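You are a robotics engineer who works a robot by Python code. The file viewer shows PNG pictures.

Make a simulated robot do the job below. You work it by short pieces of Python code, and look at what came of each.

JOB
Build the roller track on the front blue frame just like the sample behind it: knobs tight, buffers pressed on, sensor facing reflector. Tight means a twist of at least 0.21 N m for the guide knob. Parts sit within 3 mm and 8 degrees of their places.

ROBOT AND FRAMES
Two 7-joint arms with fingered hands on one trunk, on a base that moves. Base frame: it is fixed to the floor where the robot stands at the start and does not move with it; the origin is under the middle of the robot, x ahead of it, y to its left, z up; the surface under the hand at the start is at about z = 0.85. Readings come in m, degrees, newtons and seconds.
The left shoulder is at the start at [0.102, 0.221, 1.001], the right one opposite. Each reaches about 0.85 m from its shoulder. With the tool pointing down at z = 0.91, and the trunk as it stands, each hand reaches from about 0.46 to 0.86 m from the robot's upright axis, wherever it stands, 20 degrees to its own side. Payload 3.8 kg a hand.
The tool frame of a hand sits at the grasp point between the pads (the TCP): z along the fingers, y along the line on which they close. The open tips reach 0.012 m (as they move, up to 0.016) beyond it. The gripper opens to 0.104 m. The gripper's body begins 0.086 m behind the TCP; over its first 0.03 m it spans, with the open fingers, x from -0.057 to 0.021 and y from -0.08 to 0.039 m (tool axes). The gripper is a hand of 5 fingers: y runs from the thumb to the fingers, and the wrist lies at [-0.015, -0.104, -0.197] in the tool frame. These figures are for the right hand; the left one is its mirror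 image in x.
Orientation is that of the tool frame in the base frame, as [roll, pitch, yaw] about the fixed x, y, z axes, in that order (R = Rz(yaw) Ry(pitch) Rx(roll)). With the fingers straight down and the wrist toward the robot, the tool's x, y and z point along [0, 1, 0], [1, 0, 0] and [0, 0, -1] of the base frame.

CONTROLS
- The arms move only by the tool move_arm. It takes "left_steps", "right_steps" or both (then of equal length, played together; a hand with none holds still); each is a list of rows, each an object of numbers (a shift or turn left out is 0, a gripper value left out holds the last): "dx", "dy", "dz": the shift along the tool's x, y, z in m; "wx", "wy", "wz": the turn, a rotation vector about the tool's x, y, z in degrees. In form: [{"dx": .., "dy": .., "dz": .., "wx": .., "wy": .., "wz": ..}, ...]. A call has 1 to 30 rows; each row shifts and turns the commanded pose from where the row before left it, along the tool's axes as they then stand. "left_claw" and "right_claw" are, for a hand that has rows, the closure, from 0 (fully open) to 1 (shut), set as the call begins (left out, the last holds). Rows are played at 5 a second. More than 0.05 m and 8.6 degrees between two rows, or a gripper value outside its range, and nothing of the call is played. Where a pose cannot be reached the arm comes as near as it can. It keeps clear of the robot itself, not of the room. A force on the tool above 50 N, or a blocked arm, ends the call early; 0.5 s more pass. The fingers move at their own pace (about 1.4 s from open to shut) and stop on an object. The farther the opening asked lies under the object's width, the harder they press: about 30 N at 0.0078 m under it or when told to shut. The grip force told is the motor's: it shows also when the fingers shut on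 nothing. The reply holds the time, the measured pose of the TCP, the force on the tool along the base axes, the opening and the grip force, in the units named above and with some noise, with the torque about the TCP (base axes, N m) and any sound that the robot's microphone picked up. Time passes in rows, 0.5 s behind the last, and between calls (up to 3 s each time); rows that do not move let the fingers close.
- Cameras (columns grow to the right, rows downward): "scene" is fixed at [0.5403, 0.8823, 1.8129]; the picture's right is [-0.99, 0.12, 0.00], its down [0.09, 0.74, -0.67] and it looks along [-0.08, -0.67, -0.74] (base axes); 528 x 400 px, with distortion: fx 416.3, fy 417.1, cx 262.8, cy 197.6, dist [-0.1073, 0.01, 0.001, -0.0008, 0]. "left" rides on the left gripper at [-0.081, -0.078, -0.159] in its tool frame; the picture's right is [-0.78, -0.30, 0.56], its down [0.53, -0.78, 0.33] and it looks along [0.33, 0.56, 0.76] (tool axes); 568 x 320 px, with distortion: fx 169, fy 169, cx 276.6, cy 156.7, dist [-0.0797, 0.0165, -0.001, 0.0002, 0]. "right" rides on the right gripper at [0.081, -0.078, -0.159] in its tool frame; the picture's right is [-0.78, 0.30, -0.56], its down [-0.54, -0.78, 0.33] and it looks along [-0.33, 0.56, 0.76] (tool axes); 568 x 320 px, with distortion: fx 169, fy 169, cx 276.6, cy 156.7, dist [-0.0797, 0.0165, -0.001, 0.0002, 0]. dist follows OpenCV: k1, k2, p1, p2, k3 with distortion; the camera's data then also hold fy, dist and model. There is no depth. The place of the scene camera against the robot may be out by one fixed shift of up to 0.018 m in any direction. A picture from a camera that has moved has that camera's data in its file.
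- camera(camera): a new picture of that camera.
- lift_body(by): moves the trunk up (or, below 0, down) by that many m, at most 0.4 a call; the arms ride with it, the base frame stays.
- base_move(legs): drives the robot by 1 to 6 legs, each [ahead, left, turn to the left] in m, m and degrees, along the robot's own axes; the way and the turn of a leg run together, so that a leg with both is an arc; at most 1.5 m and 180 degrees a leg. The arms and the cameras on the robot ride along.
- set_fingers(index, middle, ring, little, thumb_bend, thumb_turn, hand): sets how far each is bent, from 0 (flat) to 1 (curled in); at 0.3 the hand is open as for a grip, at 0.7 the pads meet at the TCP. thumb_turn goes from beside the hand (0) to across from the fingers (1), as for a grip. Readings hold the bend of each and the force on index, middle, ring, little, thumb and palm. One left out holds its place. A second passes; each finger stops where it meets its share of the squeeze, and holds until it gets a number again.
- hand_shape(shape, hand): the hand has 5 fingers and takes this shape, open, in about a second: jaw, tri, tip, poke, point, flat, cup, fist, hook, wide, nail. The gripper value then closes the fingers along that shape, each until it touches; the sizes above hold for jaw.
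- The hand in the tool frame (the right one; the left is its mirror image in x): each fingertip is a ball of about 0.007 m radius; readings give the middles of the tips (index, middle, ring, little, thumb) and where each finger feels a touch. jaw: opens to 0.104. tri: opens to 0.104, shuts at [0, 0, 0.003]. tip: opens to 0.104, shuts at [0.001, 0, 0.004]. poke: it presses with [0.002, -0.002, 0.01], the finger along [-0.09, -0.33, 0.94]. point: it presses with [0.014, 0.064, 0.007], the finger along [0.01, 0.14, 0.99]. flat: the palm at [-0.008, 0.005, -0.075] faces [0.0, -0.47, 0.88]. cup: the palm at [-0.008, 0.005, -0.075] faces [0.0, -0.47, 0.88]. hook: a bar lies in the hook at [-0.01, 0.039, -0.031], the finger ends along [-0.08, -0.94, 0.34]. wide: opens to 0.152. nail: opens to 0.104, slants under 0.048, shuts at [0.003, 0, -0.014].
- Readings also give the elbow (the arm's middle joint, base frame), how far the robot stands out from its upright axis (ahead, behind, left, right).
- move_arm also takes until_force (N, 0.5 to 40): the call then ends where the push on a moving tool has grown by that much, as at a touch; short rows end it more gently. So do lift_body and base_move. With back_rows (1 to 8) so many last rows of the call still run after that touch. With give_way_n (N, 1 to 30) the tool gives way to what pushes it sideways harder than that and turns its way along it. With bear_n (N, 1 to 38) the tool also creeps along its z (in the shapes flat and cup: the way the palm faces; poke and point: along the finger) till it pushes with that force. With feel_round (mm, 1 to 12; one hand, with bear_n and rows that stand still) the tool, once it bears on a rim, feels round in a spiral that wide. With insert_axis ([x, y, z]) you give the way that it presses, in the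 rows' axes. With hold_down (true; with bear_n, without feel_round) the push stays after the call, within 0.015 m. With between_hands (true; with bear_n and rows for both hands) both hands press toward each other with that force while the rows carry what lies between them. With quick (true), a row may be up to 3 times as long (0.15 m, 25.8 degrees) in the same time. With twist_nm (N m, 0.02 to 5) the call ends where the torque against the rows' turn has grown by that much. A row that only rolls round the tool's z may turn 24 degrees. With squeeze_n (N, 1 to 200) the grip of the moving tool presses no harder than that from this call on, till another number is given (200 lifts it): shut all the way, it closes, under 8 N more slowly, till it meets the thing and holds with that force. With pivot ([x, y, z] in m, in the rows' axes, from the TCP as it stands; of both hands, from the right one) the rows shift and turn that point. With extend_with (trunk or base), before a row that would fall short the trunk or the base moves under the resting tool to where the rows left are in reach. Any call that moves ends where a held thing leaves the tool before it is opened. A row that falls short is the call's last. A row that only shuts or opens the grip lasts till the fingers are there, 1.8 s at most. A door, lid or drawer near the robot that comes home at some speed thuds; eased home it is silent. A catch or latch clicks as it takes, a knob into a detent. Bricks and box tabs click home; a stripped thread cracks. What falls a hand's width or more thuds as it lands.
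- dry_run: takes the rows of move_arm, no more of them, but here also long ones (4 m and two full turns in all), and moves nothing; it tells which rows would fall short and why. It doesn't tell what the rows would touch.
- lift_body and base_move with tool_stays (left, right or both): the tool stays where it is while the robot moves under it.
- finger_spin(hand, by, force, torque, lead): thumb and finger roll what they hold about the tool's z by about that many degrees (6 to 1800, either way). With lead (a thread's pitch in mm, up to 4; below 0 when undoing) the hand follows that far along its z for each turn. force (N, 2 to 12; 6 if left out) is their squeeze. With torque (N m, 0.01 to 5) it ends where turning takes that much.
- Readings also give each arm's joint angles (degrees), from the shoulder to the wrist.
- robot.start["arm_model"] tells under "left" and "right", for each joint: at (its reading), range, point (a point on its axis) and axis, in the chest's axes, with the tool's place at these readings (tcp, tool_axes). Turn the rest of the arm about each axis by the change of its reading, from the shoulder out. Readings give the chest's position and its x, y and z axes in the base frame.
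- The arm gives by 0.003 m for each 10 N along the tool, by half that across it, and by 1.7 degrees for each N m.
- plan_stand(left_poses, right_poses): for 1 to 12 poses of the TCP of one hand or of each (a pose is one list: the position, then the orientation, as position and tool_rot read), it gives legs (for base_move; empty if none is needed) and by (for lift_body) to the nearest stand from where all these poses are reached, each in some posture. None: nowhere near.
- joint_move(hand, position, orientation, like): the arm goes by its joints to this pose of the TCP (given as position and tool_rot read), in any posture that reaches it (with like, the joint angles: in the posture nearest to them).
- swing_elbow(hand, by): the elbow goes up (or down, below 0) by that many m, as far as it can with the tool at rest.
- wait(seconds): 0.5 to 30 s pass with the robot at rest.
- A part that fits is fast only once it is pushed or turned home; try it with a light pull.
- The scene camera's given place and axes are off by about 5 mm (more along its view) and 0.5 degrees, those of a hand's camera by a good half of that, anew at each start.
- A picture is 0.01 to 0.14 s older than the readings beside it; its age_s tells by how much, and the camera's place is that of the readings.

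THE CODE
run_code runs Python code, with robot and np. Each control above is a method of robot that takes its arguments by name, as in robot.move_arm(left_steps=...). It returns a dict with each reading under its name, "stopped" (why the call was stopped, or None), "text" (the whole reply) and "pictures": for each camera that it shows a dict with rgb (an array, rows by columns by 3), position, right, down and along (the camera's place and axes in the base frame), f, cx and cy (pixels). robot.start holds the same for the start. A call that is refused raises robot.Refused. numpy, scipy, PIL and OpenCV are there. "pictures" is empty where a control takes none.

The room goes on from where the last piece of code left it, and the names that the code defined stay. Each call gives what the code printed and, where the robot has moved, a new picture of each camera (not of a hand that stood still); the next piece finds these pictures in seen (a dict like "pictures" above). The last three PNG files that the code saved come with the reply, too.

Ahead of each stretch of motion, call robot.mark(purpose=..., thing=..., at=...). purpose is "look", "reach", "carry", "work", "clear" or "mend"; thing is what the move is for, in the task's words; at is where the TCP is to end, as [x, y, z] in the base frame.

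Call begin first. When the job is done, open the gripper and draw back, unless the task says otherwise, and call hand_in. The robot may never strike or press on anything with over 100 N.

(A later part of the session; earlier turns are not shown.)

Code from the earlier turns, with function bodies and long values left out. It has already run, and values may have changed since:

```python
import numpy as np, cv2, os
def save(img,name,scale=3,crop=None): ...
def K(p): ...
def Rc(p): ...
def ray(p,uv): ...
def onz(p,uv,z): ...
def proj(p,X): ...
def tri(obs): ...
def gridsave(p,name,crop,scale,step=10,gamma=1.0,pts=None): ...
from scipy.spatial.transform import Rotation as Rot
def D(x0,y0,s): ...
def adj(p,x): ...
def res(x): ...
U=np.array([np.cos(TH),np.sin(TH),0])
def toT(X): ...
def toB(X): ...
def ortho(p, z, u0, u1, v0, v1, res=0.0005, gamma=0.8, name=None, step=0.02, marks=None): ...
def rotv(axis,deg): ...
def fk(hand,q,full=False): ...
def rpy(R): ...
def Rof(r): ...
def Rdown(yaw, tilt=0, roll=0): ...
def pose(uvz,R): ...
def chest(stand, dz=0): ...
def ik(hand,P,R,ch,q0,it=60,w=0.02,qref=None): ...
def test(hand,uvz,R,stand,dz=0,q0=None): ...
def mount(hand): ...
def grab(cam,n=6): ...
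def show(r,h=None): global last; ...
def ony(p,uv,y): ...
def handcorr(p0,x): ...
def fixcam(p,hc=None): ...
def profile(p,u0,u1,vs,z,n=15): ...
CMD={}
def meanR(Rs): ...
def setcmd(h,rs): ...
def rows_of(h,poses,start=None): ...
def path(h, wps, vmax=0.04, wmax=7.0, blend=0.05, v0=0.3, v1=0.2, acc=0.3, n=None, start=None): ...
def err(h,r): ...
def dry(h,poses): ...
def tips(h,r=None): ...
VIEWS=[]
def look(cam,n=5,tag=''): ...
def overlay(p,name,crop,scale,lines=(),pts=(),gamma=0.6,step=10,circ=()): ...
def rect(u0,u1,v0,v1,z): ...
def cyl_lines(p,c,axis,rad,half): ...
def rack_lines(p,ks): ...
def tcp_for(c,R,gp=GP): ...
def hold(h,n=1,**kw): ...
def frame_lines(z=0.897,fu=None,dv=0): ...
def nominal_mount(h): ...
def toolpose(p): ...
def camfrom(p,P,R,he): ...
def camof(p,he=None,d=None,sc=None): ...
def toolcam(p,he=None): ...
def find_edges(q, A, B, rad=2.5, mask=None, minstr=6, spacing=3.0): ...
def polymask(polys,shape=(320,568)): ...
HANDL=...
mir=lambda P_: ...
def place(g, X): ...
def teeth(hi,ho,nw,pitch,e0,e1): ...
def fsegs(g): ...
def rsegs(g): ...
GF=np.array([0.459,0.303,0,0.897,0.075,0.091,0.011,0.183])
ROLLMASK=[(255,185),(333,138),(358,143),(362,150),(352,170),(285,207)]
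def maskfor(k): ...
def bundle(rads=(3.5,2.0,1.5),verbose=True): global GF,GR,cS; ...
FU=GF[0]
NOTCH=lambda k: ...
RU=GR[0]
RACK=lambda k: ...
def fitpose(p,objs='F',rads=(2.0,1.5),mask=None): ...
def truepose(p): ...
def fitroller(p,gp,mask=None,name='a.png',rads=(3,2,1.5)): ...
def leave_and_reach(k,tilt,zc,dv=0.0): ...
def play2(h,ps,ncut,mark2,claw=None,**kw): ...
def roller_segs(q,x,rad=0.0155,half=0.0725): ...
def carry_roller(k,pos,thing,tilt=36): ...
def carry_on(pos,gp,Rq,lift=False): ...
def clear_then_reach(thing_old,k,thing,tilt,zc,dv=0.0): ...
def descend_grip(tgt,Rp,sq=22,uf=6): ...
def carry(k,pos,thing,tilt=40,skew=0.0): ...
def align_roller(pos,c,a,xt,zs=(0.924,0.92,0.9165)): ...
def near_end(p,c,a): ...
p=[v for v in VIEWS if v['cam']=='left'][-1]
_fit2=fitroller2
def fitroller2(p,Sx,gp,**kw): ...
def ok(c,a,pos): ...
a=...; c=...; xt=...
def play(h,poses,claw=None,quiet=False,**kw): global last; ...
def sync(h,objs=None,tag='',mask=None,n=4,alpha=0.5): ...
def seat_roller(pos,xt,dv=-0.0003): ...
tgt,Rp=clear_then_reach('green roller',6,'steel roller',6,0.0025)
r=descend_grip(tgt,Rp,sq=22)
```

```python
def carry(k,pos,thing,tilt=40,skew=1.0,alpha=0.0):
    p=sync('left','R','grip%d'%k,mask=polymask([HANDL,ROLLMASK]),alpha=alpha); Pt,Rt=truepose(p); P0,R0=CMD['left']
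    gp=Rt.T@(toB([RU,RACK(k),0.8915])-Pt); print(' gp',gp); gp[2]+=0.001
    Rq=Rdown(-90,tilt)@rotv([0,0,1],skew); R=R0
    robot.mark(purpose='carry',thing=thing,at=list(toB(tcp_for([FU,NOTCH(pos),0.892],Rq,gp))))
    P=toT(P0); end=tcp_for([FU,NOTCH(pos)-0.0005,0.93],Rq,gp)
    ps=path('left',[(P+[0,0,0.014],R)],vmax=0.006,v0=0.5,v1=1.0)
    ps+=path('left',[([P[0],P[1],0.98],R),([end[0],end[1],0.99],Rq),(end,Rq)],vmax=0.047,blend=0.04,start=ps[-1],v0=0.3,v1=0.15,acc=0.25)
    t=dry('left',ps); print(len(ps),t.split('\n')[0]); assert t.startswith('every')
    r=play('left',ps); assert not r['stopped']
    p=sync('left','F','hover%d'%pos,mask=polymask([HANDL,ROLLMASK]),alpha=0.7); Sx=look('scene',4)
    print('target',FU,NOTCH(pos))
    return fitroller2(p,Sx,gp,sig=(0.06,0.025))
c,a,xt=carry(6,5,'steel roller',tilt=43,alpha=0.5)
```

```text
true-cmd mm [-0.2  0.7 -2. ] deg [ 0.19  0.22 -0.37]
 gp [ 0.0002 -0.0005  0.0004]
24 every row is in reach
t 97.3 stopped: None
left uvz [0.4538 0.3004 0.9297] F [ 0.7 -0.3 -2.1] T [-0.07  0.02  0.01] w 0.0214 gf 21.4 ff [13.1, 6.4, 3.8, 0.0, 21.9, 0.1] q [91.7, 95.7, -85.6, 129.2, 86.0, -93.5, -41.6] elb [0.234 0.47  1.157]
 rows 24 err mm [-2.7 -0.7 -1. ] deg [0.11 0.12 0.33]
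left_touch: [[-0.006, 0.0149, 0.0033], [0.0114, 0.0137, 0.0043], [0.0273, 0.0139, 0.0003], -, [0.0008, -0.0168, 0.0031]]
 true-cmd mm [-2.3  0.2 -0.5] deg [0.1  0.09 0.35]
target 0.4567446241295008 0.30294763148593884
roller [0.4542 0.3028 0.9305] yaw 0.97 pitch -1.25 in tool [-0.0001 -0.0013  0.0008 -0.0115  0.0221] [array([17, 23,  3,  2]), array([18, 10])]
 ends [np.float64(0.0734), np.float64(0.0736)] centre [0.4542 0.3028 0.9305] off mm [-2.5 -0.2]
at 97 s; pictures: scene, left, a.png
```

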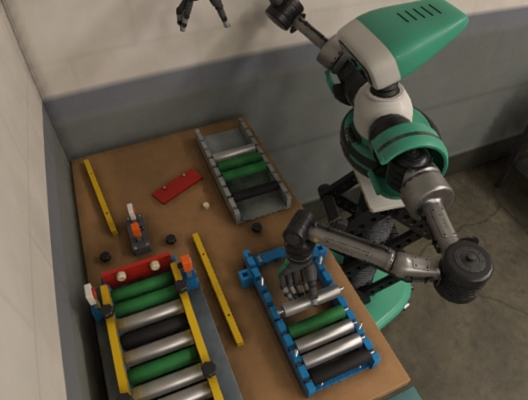

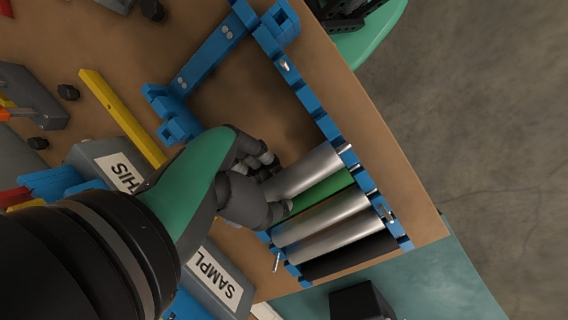

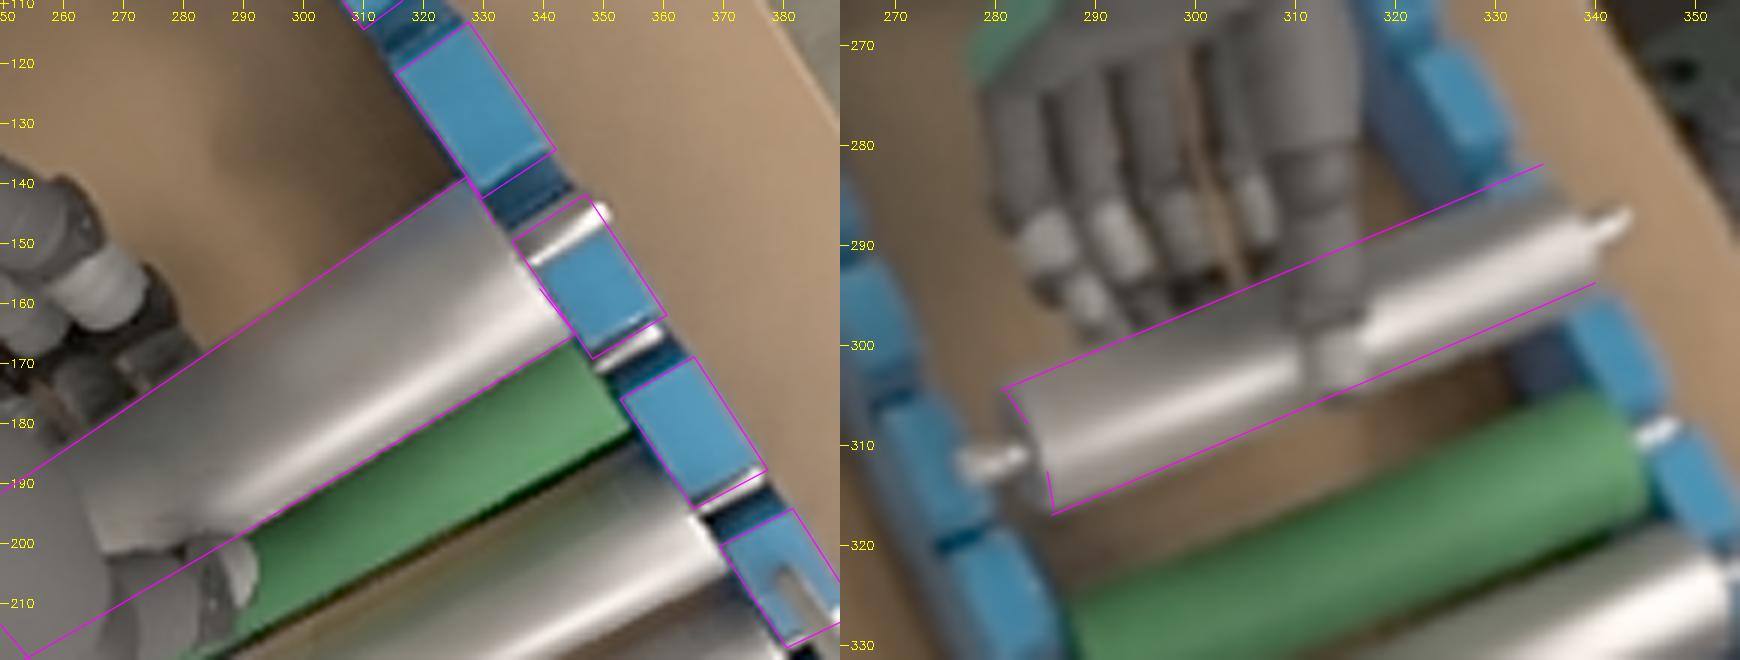

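```python
xt[4]*=0.5; xt[3]=-0.018
c,a,xt=seat_roller(5,xt)
```

```text
t 99.5 stopped: None
left uvz [0.4566 0.3001 0.891 ] F [ 0.5 -0.1 -0.7] T [-0.03  0.07 -0.02] w 0.0218 gf 22.9 ff [12.7, 6.4, 3.3, 0.1, 21.3, 0.0] q [87.4, 95.2, -88.7, 128.7, 81.3, -86.9, -41.6] elb [0.234 0.469 1.156]
 rows 8 err mm [-0.2 -1.1  0.3] deg [-0.27  0.06  0.19]
left_touch: [[-0.006, 0.0148, 0.0047], [0.0116, 0.015, 0.0039], [0.0269, 0.0145, 0.0002], -, [0.0009, -0.0168, 0.0031]]
 true-cmd mm [-0.4 -0.7  0.6] deg [-0.28 -0.01  0.04]
roller [0.4566 0.302  0.8916] yaw 0.79 pitch -1.56 in tool [ 0.0002 -0.0013  0.0007 -0.009   0.04  ] [array([17, 22,  3]), array([18, 10])]
 ends [np.float64(0.0736), np.float64(0.0738)] centre [0.4564 0.302  0.8916] off mm [-0.4 -1. ]
at 99 s; pictures: scene, left, b.png
```

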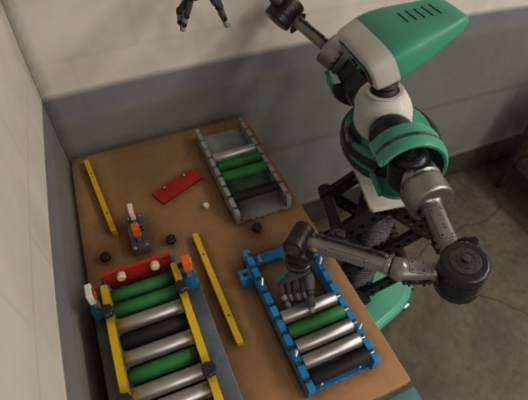

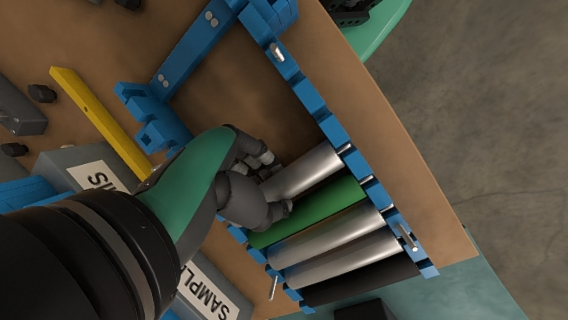

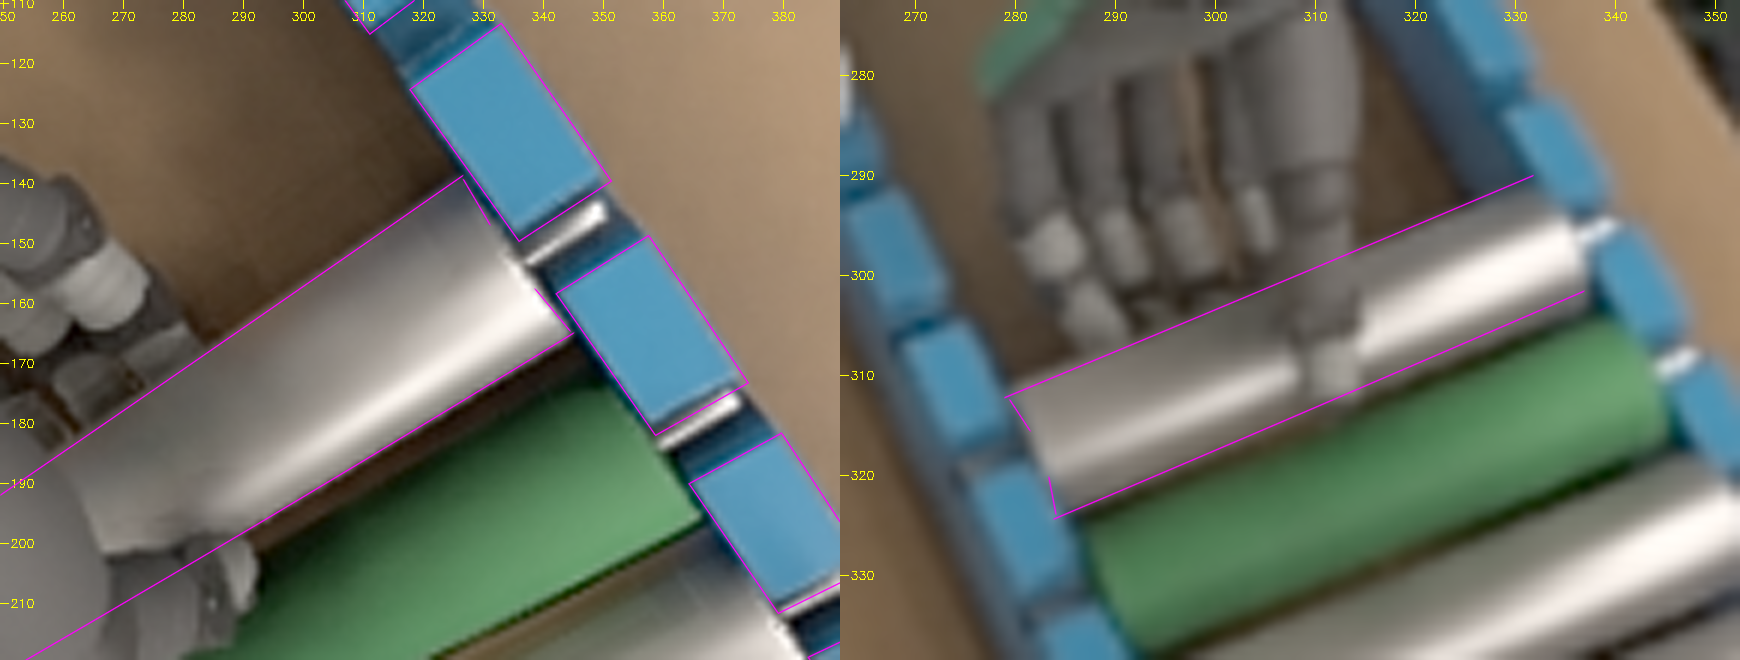

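```python
tgt,Rp=clear_then_reach('steel roller',1,'black roller',6,0.0028)
r=descend_grip(tgt,Rp,sq=20); print(r['left_fingertips'])
assert r['left_grasp_force']>15
c,a,xt=carry(1,4,'black roller',tilt=41,alpha=0.3)
```

```text
t 104.6 stopped: None
left uvz [ 0.4291 -0.1173  0.9235] F [-0.6  0.1  0.1] T [0.01 0.01 0.  ] w 0.0336 gf 0.0 ff [0.1, 0.1, 0.0, 0.1, 0.1, 0.0] q [85.5, 42.3, -81.1, 119.9, 81.0, -64.1, 2.1] elb [0.427 0.295 1.104]
 rows 13 err mm [-1.9 -1.4 -0.7] deg [-0.  -0.3 -0.2]
 true-cmd mm [-1.6 -1.4 -0.7] deg [ 0.03 -0.37 -0.13]
t 106.3 stopped: None
left uvz [ 0.4309 -0.1152  0.8941] F [0.4 0.1 0.2] T [0.03 0.02 0.  ] w 0.0336 gf 0.1 ff [0.1, 0.1, 0.0, 0.0, 0.1, 0.0] q [83.0, 42.9, -83.9, 119.2, 78.0, -60.4, 1.0] elb [0.422 0.297 1.097]
 rows 5 err mm [-0.1  0.7 -0.1] deg [-0.4 -0.2  0.1]
short by mm [-0.1  0.7 -0.1]
t 107.2 stopped: None
left uvz [ 0.4306 -0.115   0.8941] F [ 0.1  0.2 -0.2] T [-0.   -0.01 -0.1 ] w 0.0266 gf 20.1 ff [6.1, 4.2, 2.7, 0.0, 13.6, 0.1] q [83.0, 42.9, -83.9, 119.1, 78.1, -60.5, 0.8] elb [0.422 0.297 1.097]
 rows 1 err mm [-0.4  0.8 -0.1] deg [-0.3  0.  -0.2]
left_mean force: [0.27, -0.07, 0.35] |left_touch: [[-0.006, 0.0159, 0.0048], [0.0108, 0.0155, 0.0036], [0.0278, 0.0148, 0.0001], -, [0.0006, -0.0162, 0.0026]] |right_mean force: [0.03, -0.13, -0.05]
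[[-0.006, 0.0201, 0.0043], [0.0115, 0.0203, 0.0036], [0.0278, 0.0199, 0.0014], [0.0426, 0.0166, -0.0132], [-0.0003, -0.021, 0.0029]]
 true-cmd mm [-0.7  0.3  0. ] deg [-0.23 -0.06 -0.16]
 gp [ 0.0006 -0.0007  0.0028]
18 every row is in reach
t 111.2 stopped: None
left uvz [0.4551 0.2598 0.9307] F [-0.7 -0.7 -1.9] T [ 0.01  0.02 -0.02] w 0.0237 gf 20.5 ff [10.0, 7.3, 2.7, 0.1, 18.9, 0.0] q [83.8, 90.2, -77.5, 129.8, 87.5, -92.5, -35.7] elb [0.259 0.462 1.153]
 rows 18 err mm [-1.   0.3 -1.7] deg [-0.2   0.05  0.06]
left_touch: [[-0.0061, 0.0162, 0.0042], [0.0113, 0.0155, 0.003], [0.0274, 0.0147, 0.0009], -, [0.0, -0.0163, 0.0033]]
 true-cmd mm [-0.9  0.4 -0.5] deg [-0.22 -0.03  0.11]
target 0.4567446241295008 0.26294763148593886
roller [0.4544 0.2623 0.9279] yaw 0.65 pitch 1.34 in tool [-0.0008  0.0008  0.0046 -0.0397 -0.0112] [array([18, 23,  2,  2]), array([17, 18])]
 ends [np.float64(0.072), np.float64(0.0736)] centre [0.4559 0.2623 0.928 ] off mm [-0.8 -0.6]
at 111 s; pictures: scene, left, a.png
```

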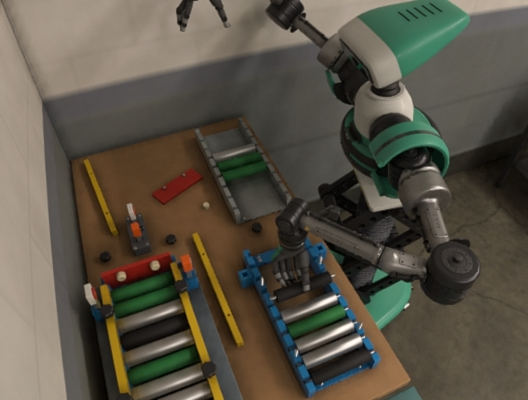

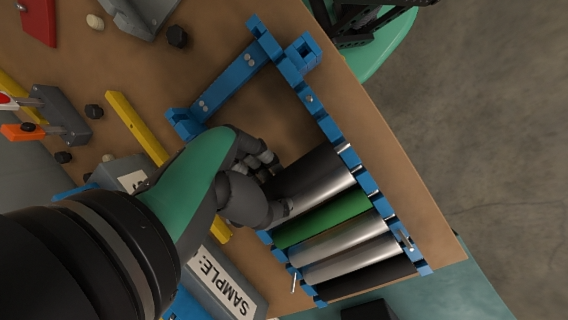

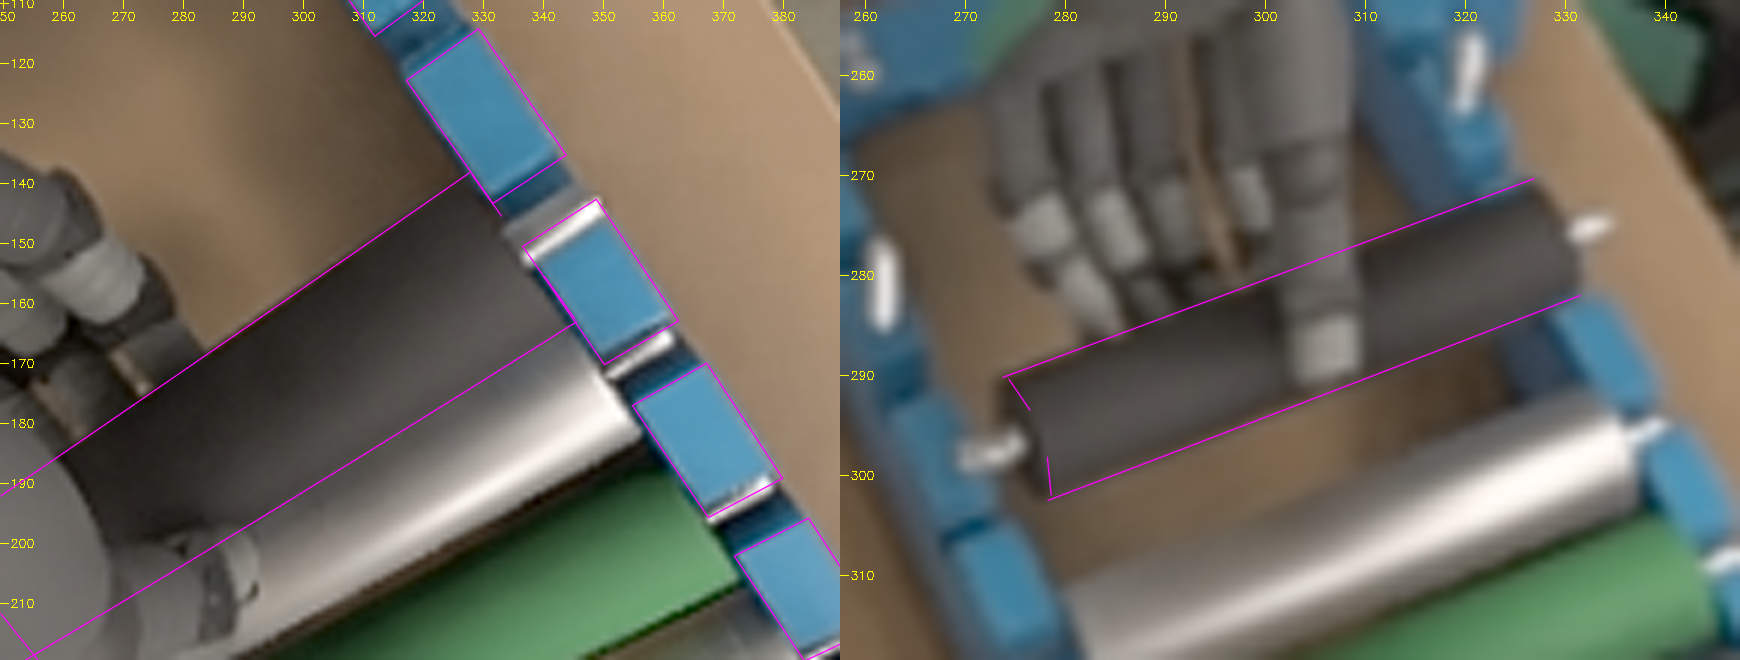

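```python
xt[4]*=0.5; xt[0]=0.0005
c,a,xt=seat_roller(4,xt)
```

```text
t 113.2 stopped: None
left uvz [0.4562 0.2605 0.8954] F [-0.4 -1.4 -1.3] T [-0.02  0.05  0.03] w 0.0244 gf 19.7 ff [10.5, 7.7, 2.9, 0.0, 19.4, 0.0] q [79.8, 88.9, -80.2, 128.5, 83.6, -88.4, -36.4] elb [0.266 0.46  1.147]
 rows 8 err mm [-0.1  0.2  0.4] deg [ 0.48 -0.04 -0.1 ]
left_touch: [[-0.0051, 0.016, 0.0046], [0.0111, 0.0151, 0.0036], [0.0282, 0.0141, 0.0013], -, [0.0009, -0.0162, 0.0016]]
 true-cmd mm [-0.6 -0.5  0.9] deg [ 0.34 -0.03 -0.1 ]
roller [0.4548 0.262  0.8931] yaw 0.27 pitch -1.27 in tool [-0.0009  0.0002  0.0036 -0.0295  0.0157] [array([18, 23,  2,  2]), array([16,  5])]
 ends [np.float64(0.072), np.float64(0.0734)] centre [0.4563 0.262  0.8931] off mm [-0.5 -0.9]
at 113 s; pictures: scene, left, b.png
```

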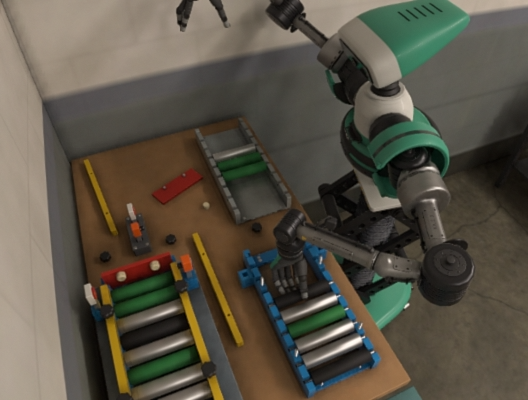

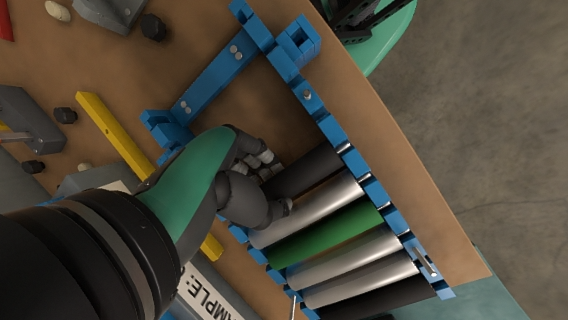

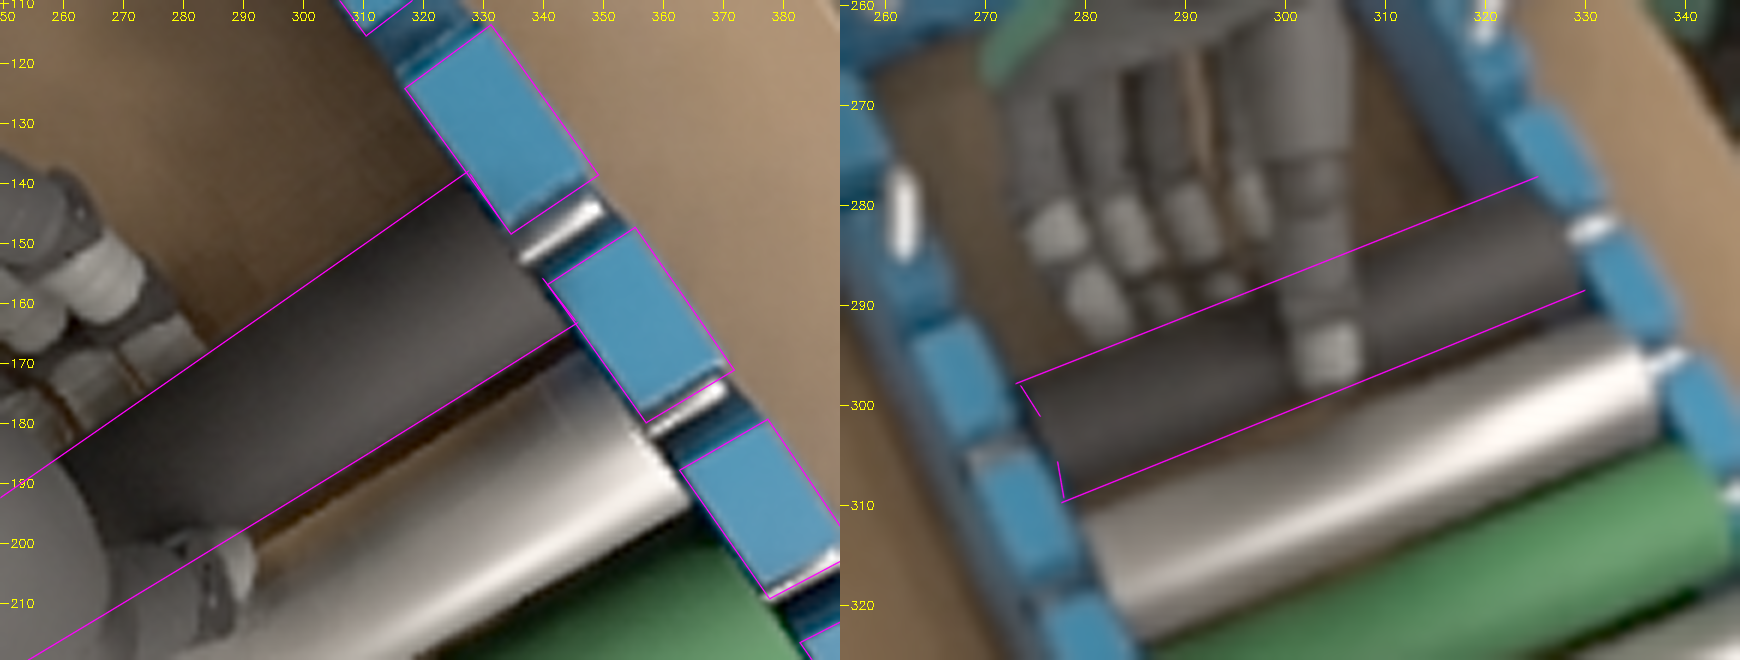

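```python
tgt,Rp=clear_then_reach('black roller',5,'steel roller',7,0.002)
r=descend_grip(tgt,Rp,sq=22); print(r['left_fingertips'])
assert r['left_grasp_force']>15
c,a,xt=carry(5,3,'steel roller',tilt=42,alpha=0.3)
```

```text
t 118.9 stopped: None
left uvz [ 0.4296 -0.3084  0.9241] F [-0.4 -0.5 -0.3] T [0.01 0.03 0.03] w 0.0304 gf 0.1 ff [0.1, 0.1, 0.1, 0.1, 0.0, 0.1] q [88.7, 3.5, -82.9, 82.1, 78.3, -65.4, 3.2] elb [0.43  0.099 1.11 ]
 rows 16 err mm [-1.4 -0.6  0.7] deg [ 0.3 -0.1  0. ]
 true-cmd mm [-0.  -0.4  0.6] deg [ 0.25 -0.21 -0.03]
t 120.5 stopped: None
left uvz [ 0.431  -0.3071  0.8923] F [0.7 0.1 0.3] T [ 0.04  0.01 -0.04] w 0.0304 gf 0.1 ff [0.0, 0.0, 0.1, 0.1, 0.2, 0.0] q [85.5, 3.9, -84.6, 81.5, 75.9, -62.5, 2.4] elb [0.429 0.103 1.094]
 rows 5 err mm [ 0.   0.7 -1.1] deg [-0.2  0.1  0. ]
short by mm [ 0.   0.7 -1.1]
t 121.6 stopped: None
left uvz [ 0.4311 -0.3068  0.892 ] F [ 0.   0.8 -0.1] T [-0.   -0.01 -0.1 ] w 0.0208 gf 22.0 ff [11.7, 5.3, 4.4, 0.3, 22.4, 0.0] q [85.5, 3.9, -84.6, 81.5, 76.0, -62.5, 2.2] elb [0.429 0.103 1.094]
 rows 1 err mm [ 0.1  1.  -1.4] deg [-0.1 -0.1 -0.3]
left_mean force: [0.04, 0.35, 0.31] |left_touch: [[-0.0064, 0.0153, 0.0026], [0.0117, 0.0151, 0.0031], [0.0273, 0.0146, 0.0011], -, [-0.0004, -0.0171, 0.0032]] |right_mean force: [0.0, -0.17, -0.06]
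[[-0.0059, 0.019, 0.0053], [0.0106, 0.0193, 0.0044], [0.0285, 0.019, 0.0], [0.0421, 0.0153, -0.0121], [-0.0003, -0.0207, 0.0031]]
 true-cmd mm [ 1.4 -0.  -1.9] deg [-0.09 -0.08 -0.18]
 gp [-0.0014 -0.0013  0.0001]
21 every row is in reach
t 126.3 stopped: None
left uvz [0.4569 0.2221 0.9285] F [ 0.3 -0.6 -1.7] T [-0.    0.02  0.02] w 0.0215 gf 21.5 ff [13.4, 6.0, 3.2, 0.4, 21.8, 0.0] q [85.0, 82.3, -78.7, 129.4, 86.2, -95.0, -28.2] elb [0.294 0.444 1.146]
 rows 21 err mm [-1.2  1.4 -1.5] deg [0.1  0.03 0.34]
left_touch: [[-0.0063, 0.0162, 0.0034], [0.0097, 0.0156, 0.0021], [0.0273, 0.0146, 0.0007], [0.0423, 0.0104, -0.0079], [0.0002, -0.0156, 0.0038]]
 true-cmd mm [-1.1  1.8  0.1] deg [0.09 0.01 0.32]
target 0.4567446241295008 0.22294763148593882
roller [0.4559 0.2229 0.9302] yaw 3.36 pitch -0.96 in tool [-0.0011 -0.0003  0.0002 -0.0458  0.048 ] [array([18, 24,  3,  2]), array([19, 17])]
 ends [np.float64(0.0736), np.float64(0.0746)] centre [0.4553 0.2228 0.9302] off mm [-1.5 -0.1]
at 126 s; pictures: scene, left, a.png
```

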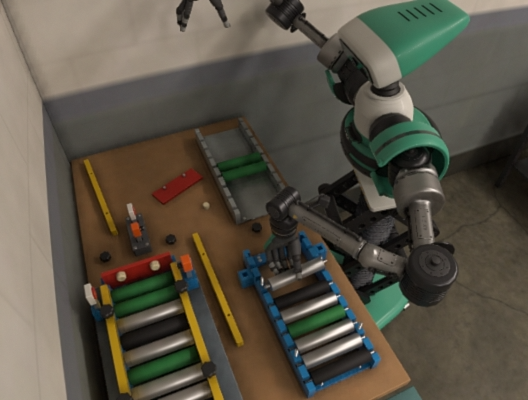

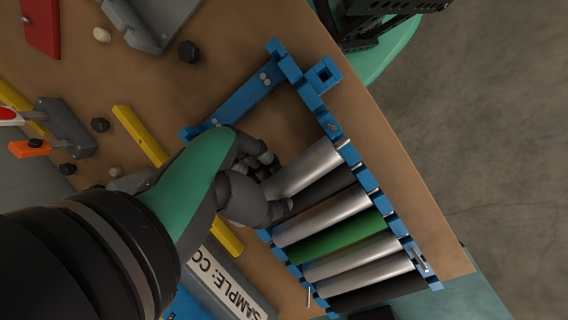

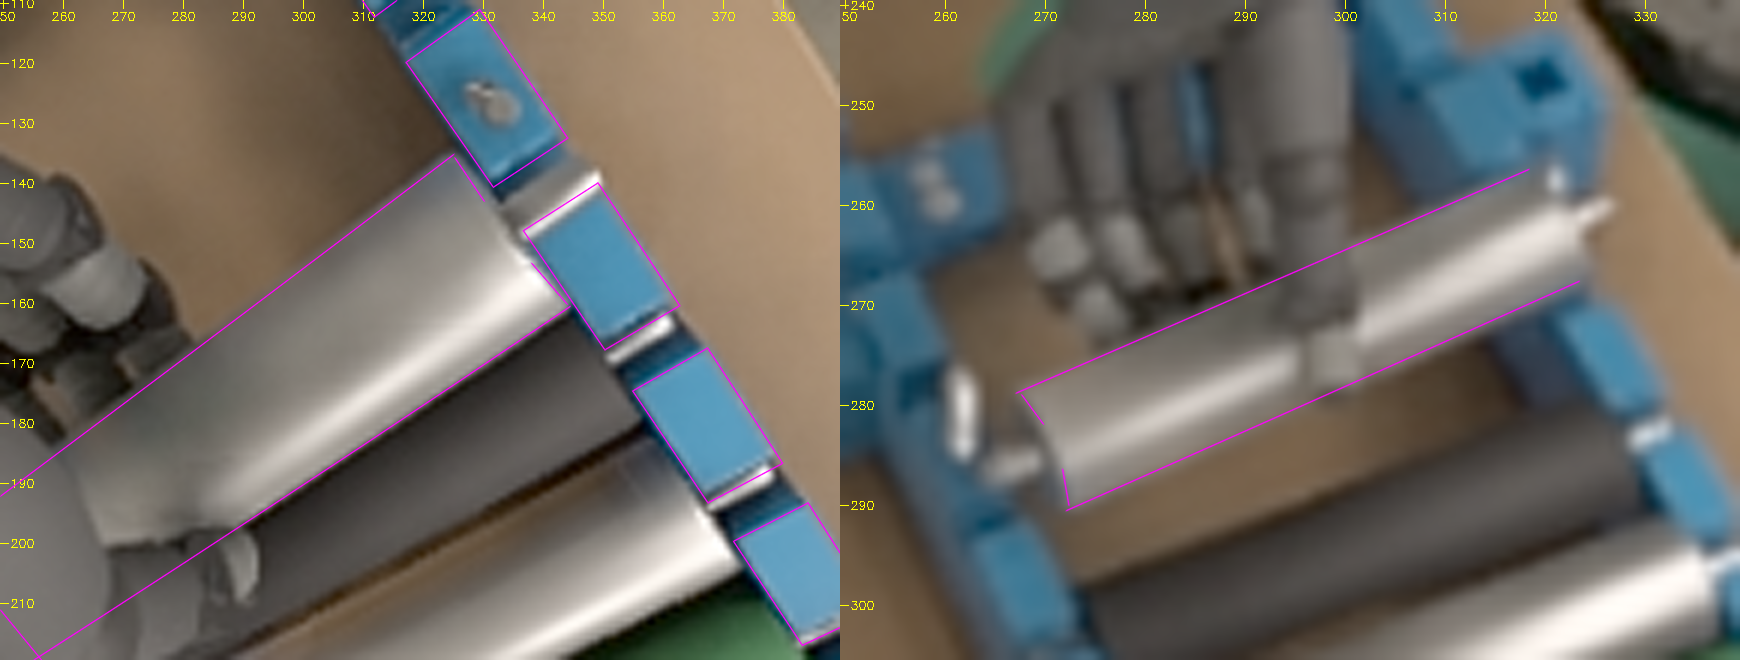

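```python
xt[3]-=0.004; xt[4]-=0.005
c,a,xt=seat_roller(3,xt,dv=0.0)
```

```text
t 128.4 stopped: None
left uvz [0.4596 0.2203 0.8904] F [-0.1 -0.3 -0.6] T [-0.   -0.05  0.05] w 0.0215 gf 22.0 ff [13.3, 5.6, 2.9, 0.5, 22.1, 0.1] q [80.4, 81.9, -81.4, 129.4, 80.5, -89.4, -30.6] elb [0.295 0.443 1.139]
 rows 8 err mm [ 1.2 -2.2 -0.5] deg [-0.16  0.23  0.06]
left_touch: [[-0.0063, 0.0156, 0.0031], [0.0093, 0.0148, 0.0033], [0.0276, 0.0139, 0.0011], [0.0425, 0.0095, -0.0089], [-0.0001, -0.0153, 0.003]]
 true-cmd mm [-0.2 -1.2 -0.3] deg [-0.26  0.15  0.03]
roller [0.4566 0.2214 0.8913] yaw 0.46 pitch -1.40 in tool [-0.0016 -0.0004 -0.0006 -0.0408  0.0642] [array([18, 24,  3]), array([17, 10])]
 ends [np.float64(0.0736), np.float64(0.0738)] centre [0.4564 0.2214 0.8913] off mm [-0.3 -1.6]
at 128 s; pictures: scene, left, b.png
```

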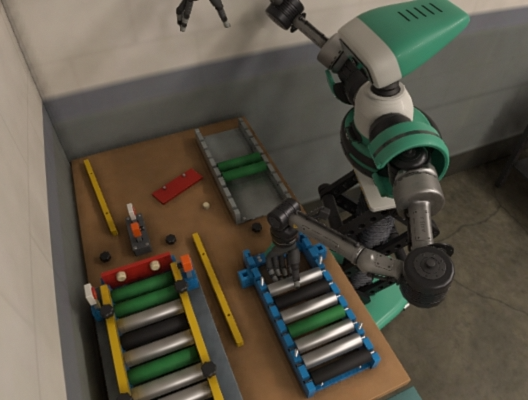

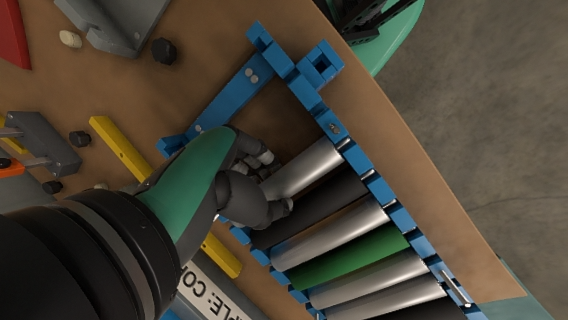

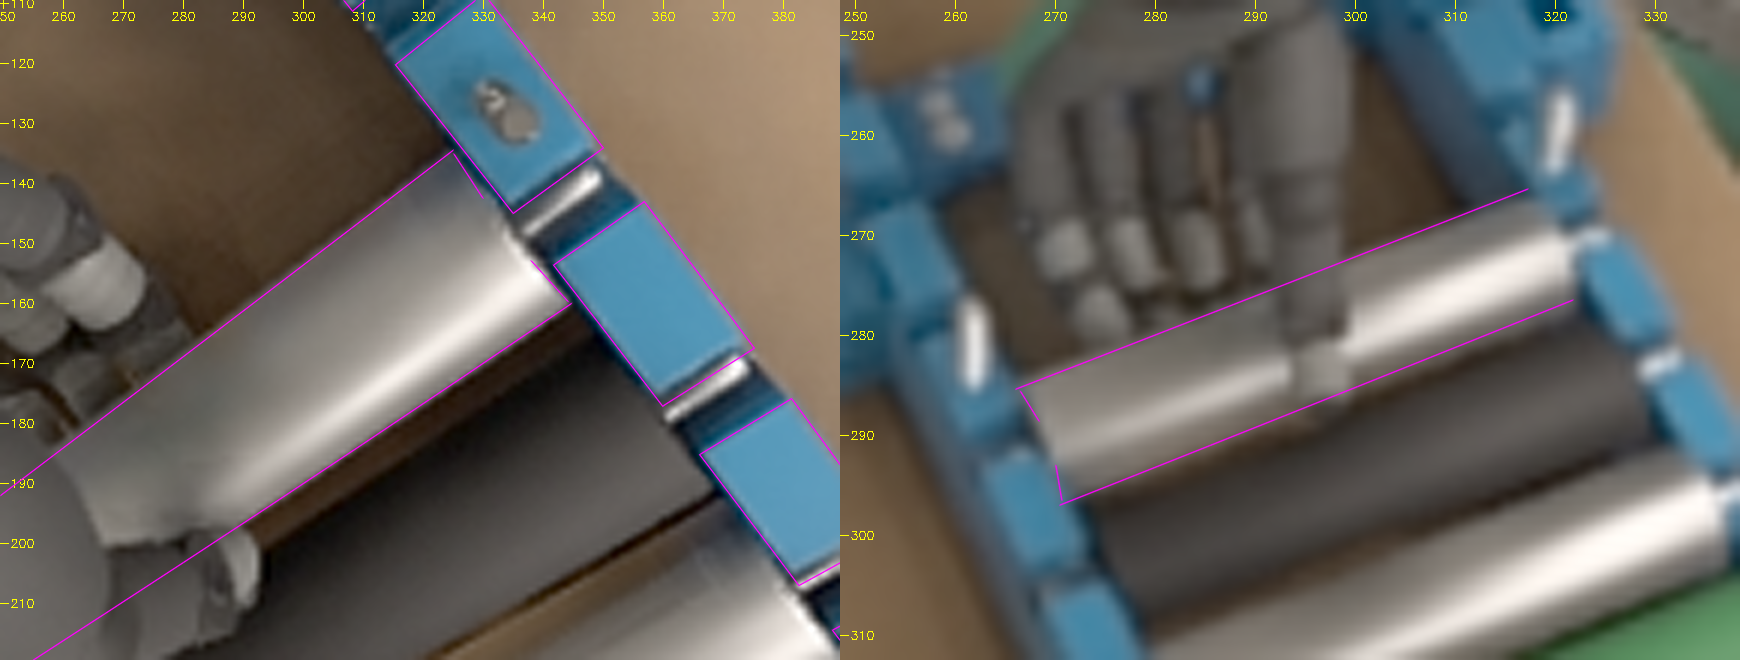

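```python
tgt,Rp=clear_then_reach('steel roller',4,'green roller',7,0.0038)
r=descend_grip(tgt,Rp,sq=20); print(r['left_fingertips'])
assert r['left_grasp_force']>15
c,a,xt=carry(4,2,'green roller',tilt=39,skew=1.5,alpha=0.3)
```

```text
t 133.8 stopped: None
left uvz [ 0.4298 -0.2625  0.9238] F [1.  0.3 0.3] T [0. 0. 0.] w 0.0303 gf 0.0 ff [0.1, 0.0, 0.0, 0.0, 0.0, 0.0] q [86.5, 12.7, -81.2, 93.2, 77.2, -67.0, 4.4] elb [0.441 0.142 1.1  ]
 rows 14 err mm [-1.2 -2.5 -1.3] deg [ 0.2  0.1 -0.3]
 true-cmd mm [-1.  -1.6 -0.7] deg [ 0.2   0.09 -0.31]
t 135.4 stopped: None
left uvz [ 0.4301 -0.2613  0.8955] F [-0.8  1.2  0. ] T [-0.01 -0.03 -0.02] w 0.0308 gf 0.2 ff [0.0, 0.0, 0.1, 0.1, 0.7, 0.1] q [83.8, 13.1, -83.0, 92.9, 74.5, -64.6, 4.5] elb [0.44  0.148 1.087]
 rows 5 err mm [-0.9 -1.2  0.4] deg [0.2 0.  0.3]
left_touch: [-, -, -, -, [0.0002, -0.0175, 0.0032]]
short by mm [-0.9 -1.2  0.4]
t 137.1 stopped: None
left uvz [ 0.4297 -0.2616  0.8954] F [ 0.5 -0.4  2.6] T [ 0.01 -0.03 -0.08] w 0.0228 gf 20.1 ff [10.6, 5.1, 3.5, 0.0, 19.4, 0.0] q [83.8, 13.1, -83.0, 92.9, 74.4, -64.6, 4.4] elb [0.44  0.148 1.087]
 rows 1 err mm [-1.3 -1.5  0.3] deg [0.1 0.1 0.1]
left_mean force: [0.05, -0.13, 0.6] |left_touch: [[-0.0073, 0.0135, 0.0043], [0.011, 0.0134, 0.0035], [0.0283, 0.013, 0.0008], -, [-0.0011, -0.017, 0.004]] |right_mean force: [0.11, -0.16, 0.12]
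[[-0.007, 0.019, 0.0037], [0.011, 0.0195, 0.0042], [0.0282, 0.0179, 0.0], [0.0429, 0.0152, -0.0116], [-0.0002, -0.0211, 0.0032]]
 true-cmd mm [-0.7 -0.9 -0. ] deg [0.15 0.04 0.09]
 gp [ 0.0007 -0.0018  0.0039]
19 every row is in reach
t 141.2 stopped: None
left uvz [0.4545 0.1782 0.9281] F [ 0.8  0.4 -1.1] T [-0.03  0.01  0.01] w 0.0216 gf 20.1 ff [11.2, 4.5, 2.9, 0.0, 17.8, 0.0] q [83.8, 75.9, -76.3, 129.0, 87.6, -94.4, -23.1] elb [0.323 0.427 1.138]
 rows 19 err mm [-1.4  0.2 -4.5] deg [-0.09 -0.04  0.07]
left_touch: [[-0.0071, 0.0145, 0.0051], [0.01, 0.0141, 0.005], [0.0283, 0.0125, 0.0013], -, [-0.0017, -0.0169, 0.0047]]
 true-cmd mm [-0.8 -0.1 -3.8] deg [-0.02 -0.03  0.04]
target 0.4567446241295008 0.18294763148593884
roller [0.4553 0.1829 0.925 ] yaw -0.06 pitch 0.50 in tool [ 0.0001 -0.0015  0.0062 -0.03   -0.0075] [array([18, 24,  2,  2]), array([14, 20])]
 ends [np.float64(0.0734), np.float64(0.0746)] centre [0.4548 0.1829 0.925 ] off mm [-2. -0.]
at 141 s; pictures: scene, left, a.png
```

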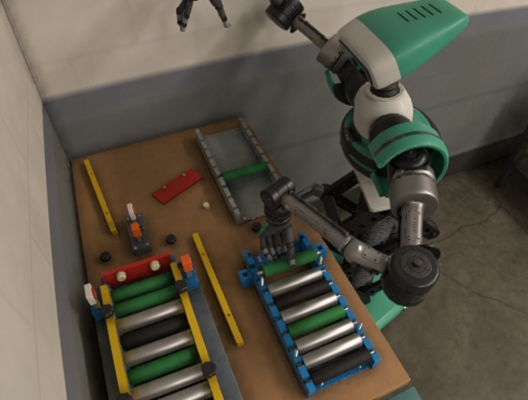

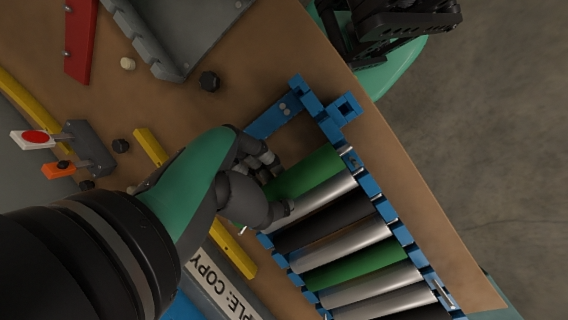

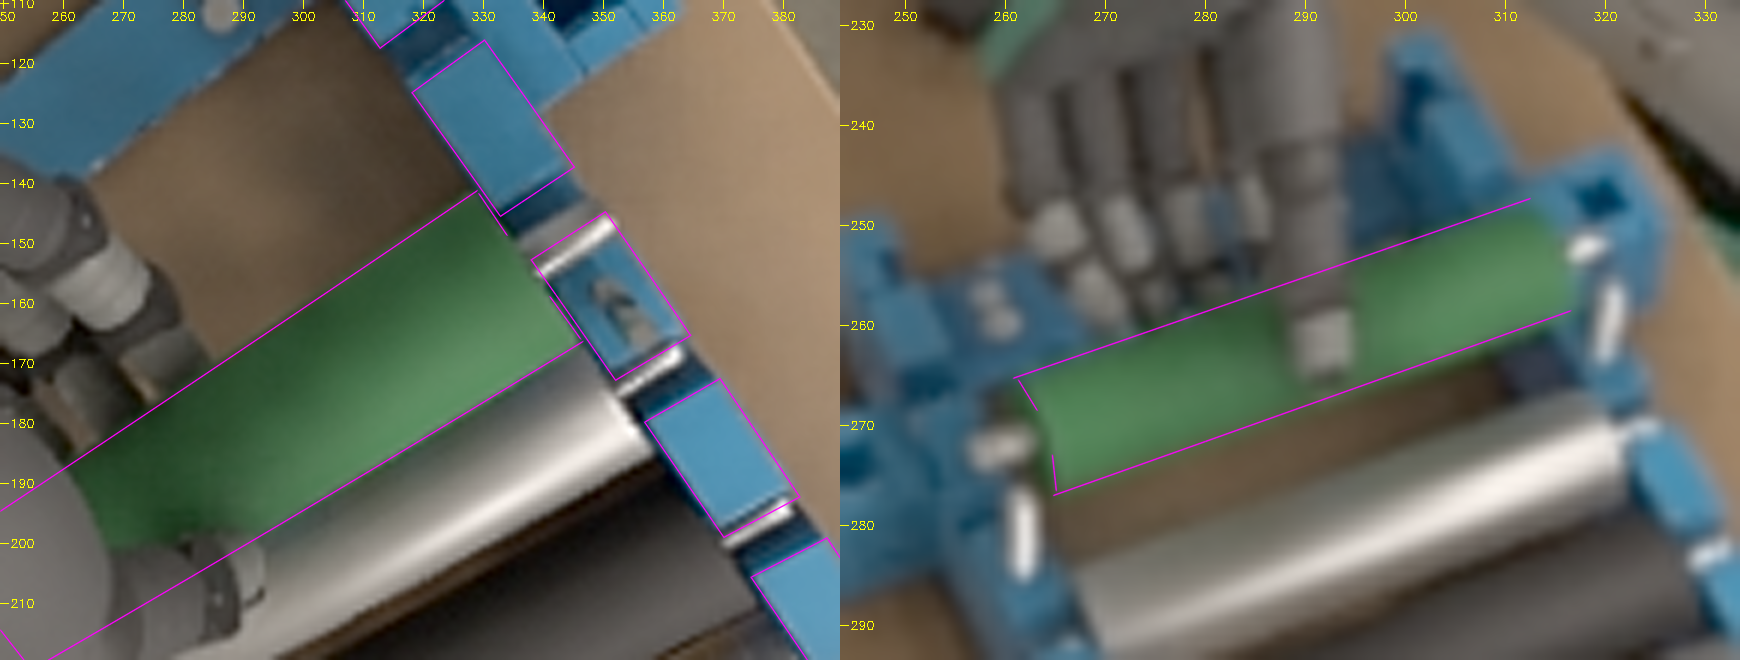

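```python
xt[0]=0.0004
c,a,xt=seat_roller(2,xt,dv=0.0)
```

```text
t 143.2 stopped: None
left uvz [0.4555 0.177  0.8943] F [ 0.8 -2.5  0.6] T [-0.02  0.01 -0.01] w 0.0219 gf 19.8 ff [10.9, 5.7, 3.4, 0.0, 18.8, 0.0] q [79.9, 75.3, -78.6, 127.8, 83.4, -90.6, -23.6] elb [0.324 0.428 1.127]
 rows 8 err mm [-0.8 -0.9 -0.6] deg [ 0.13 -0.02 -0.24]
left_touch: [[-0.0054, 0.0146, 0.0053], [0.0101, 0.0146, 0.0042], [0.0261, 0.012, 0.0009], -, [0.0, -0.0161, 0.0045]]
 true-cmd mm [-0.  -0.6  0. ] deg [ 0.05 -0.04 -0.13]
roller [0.4548 0.182  0.891 ] yaw 0.57 pitch -1.10 in tool [-0.0016 -0.0012  0.006  -0.0269  0.0157] [array([19, 24,  1,  2]), array([14, 12])]
 ends [np.float64(0.0716), np.float64(0.0736)] centre [0.4567 0.182  0.8909] off mm [-0.1 -0.9]
at 143 s; pictures: scene, left, b.png
```

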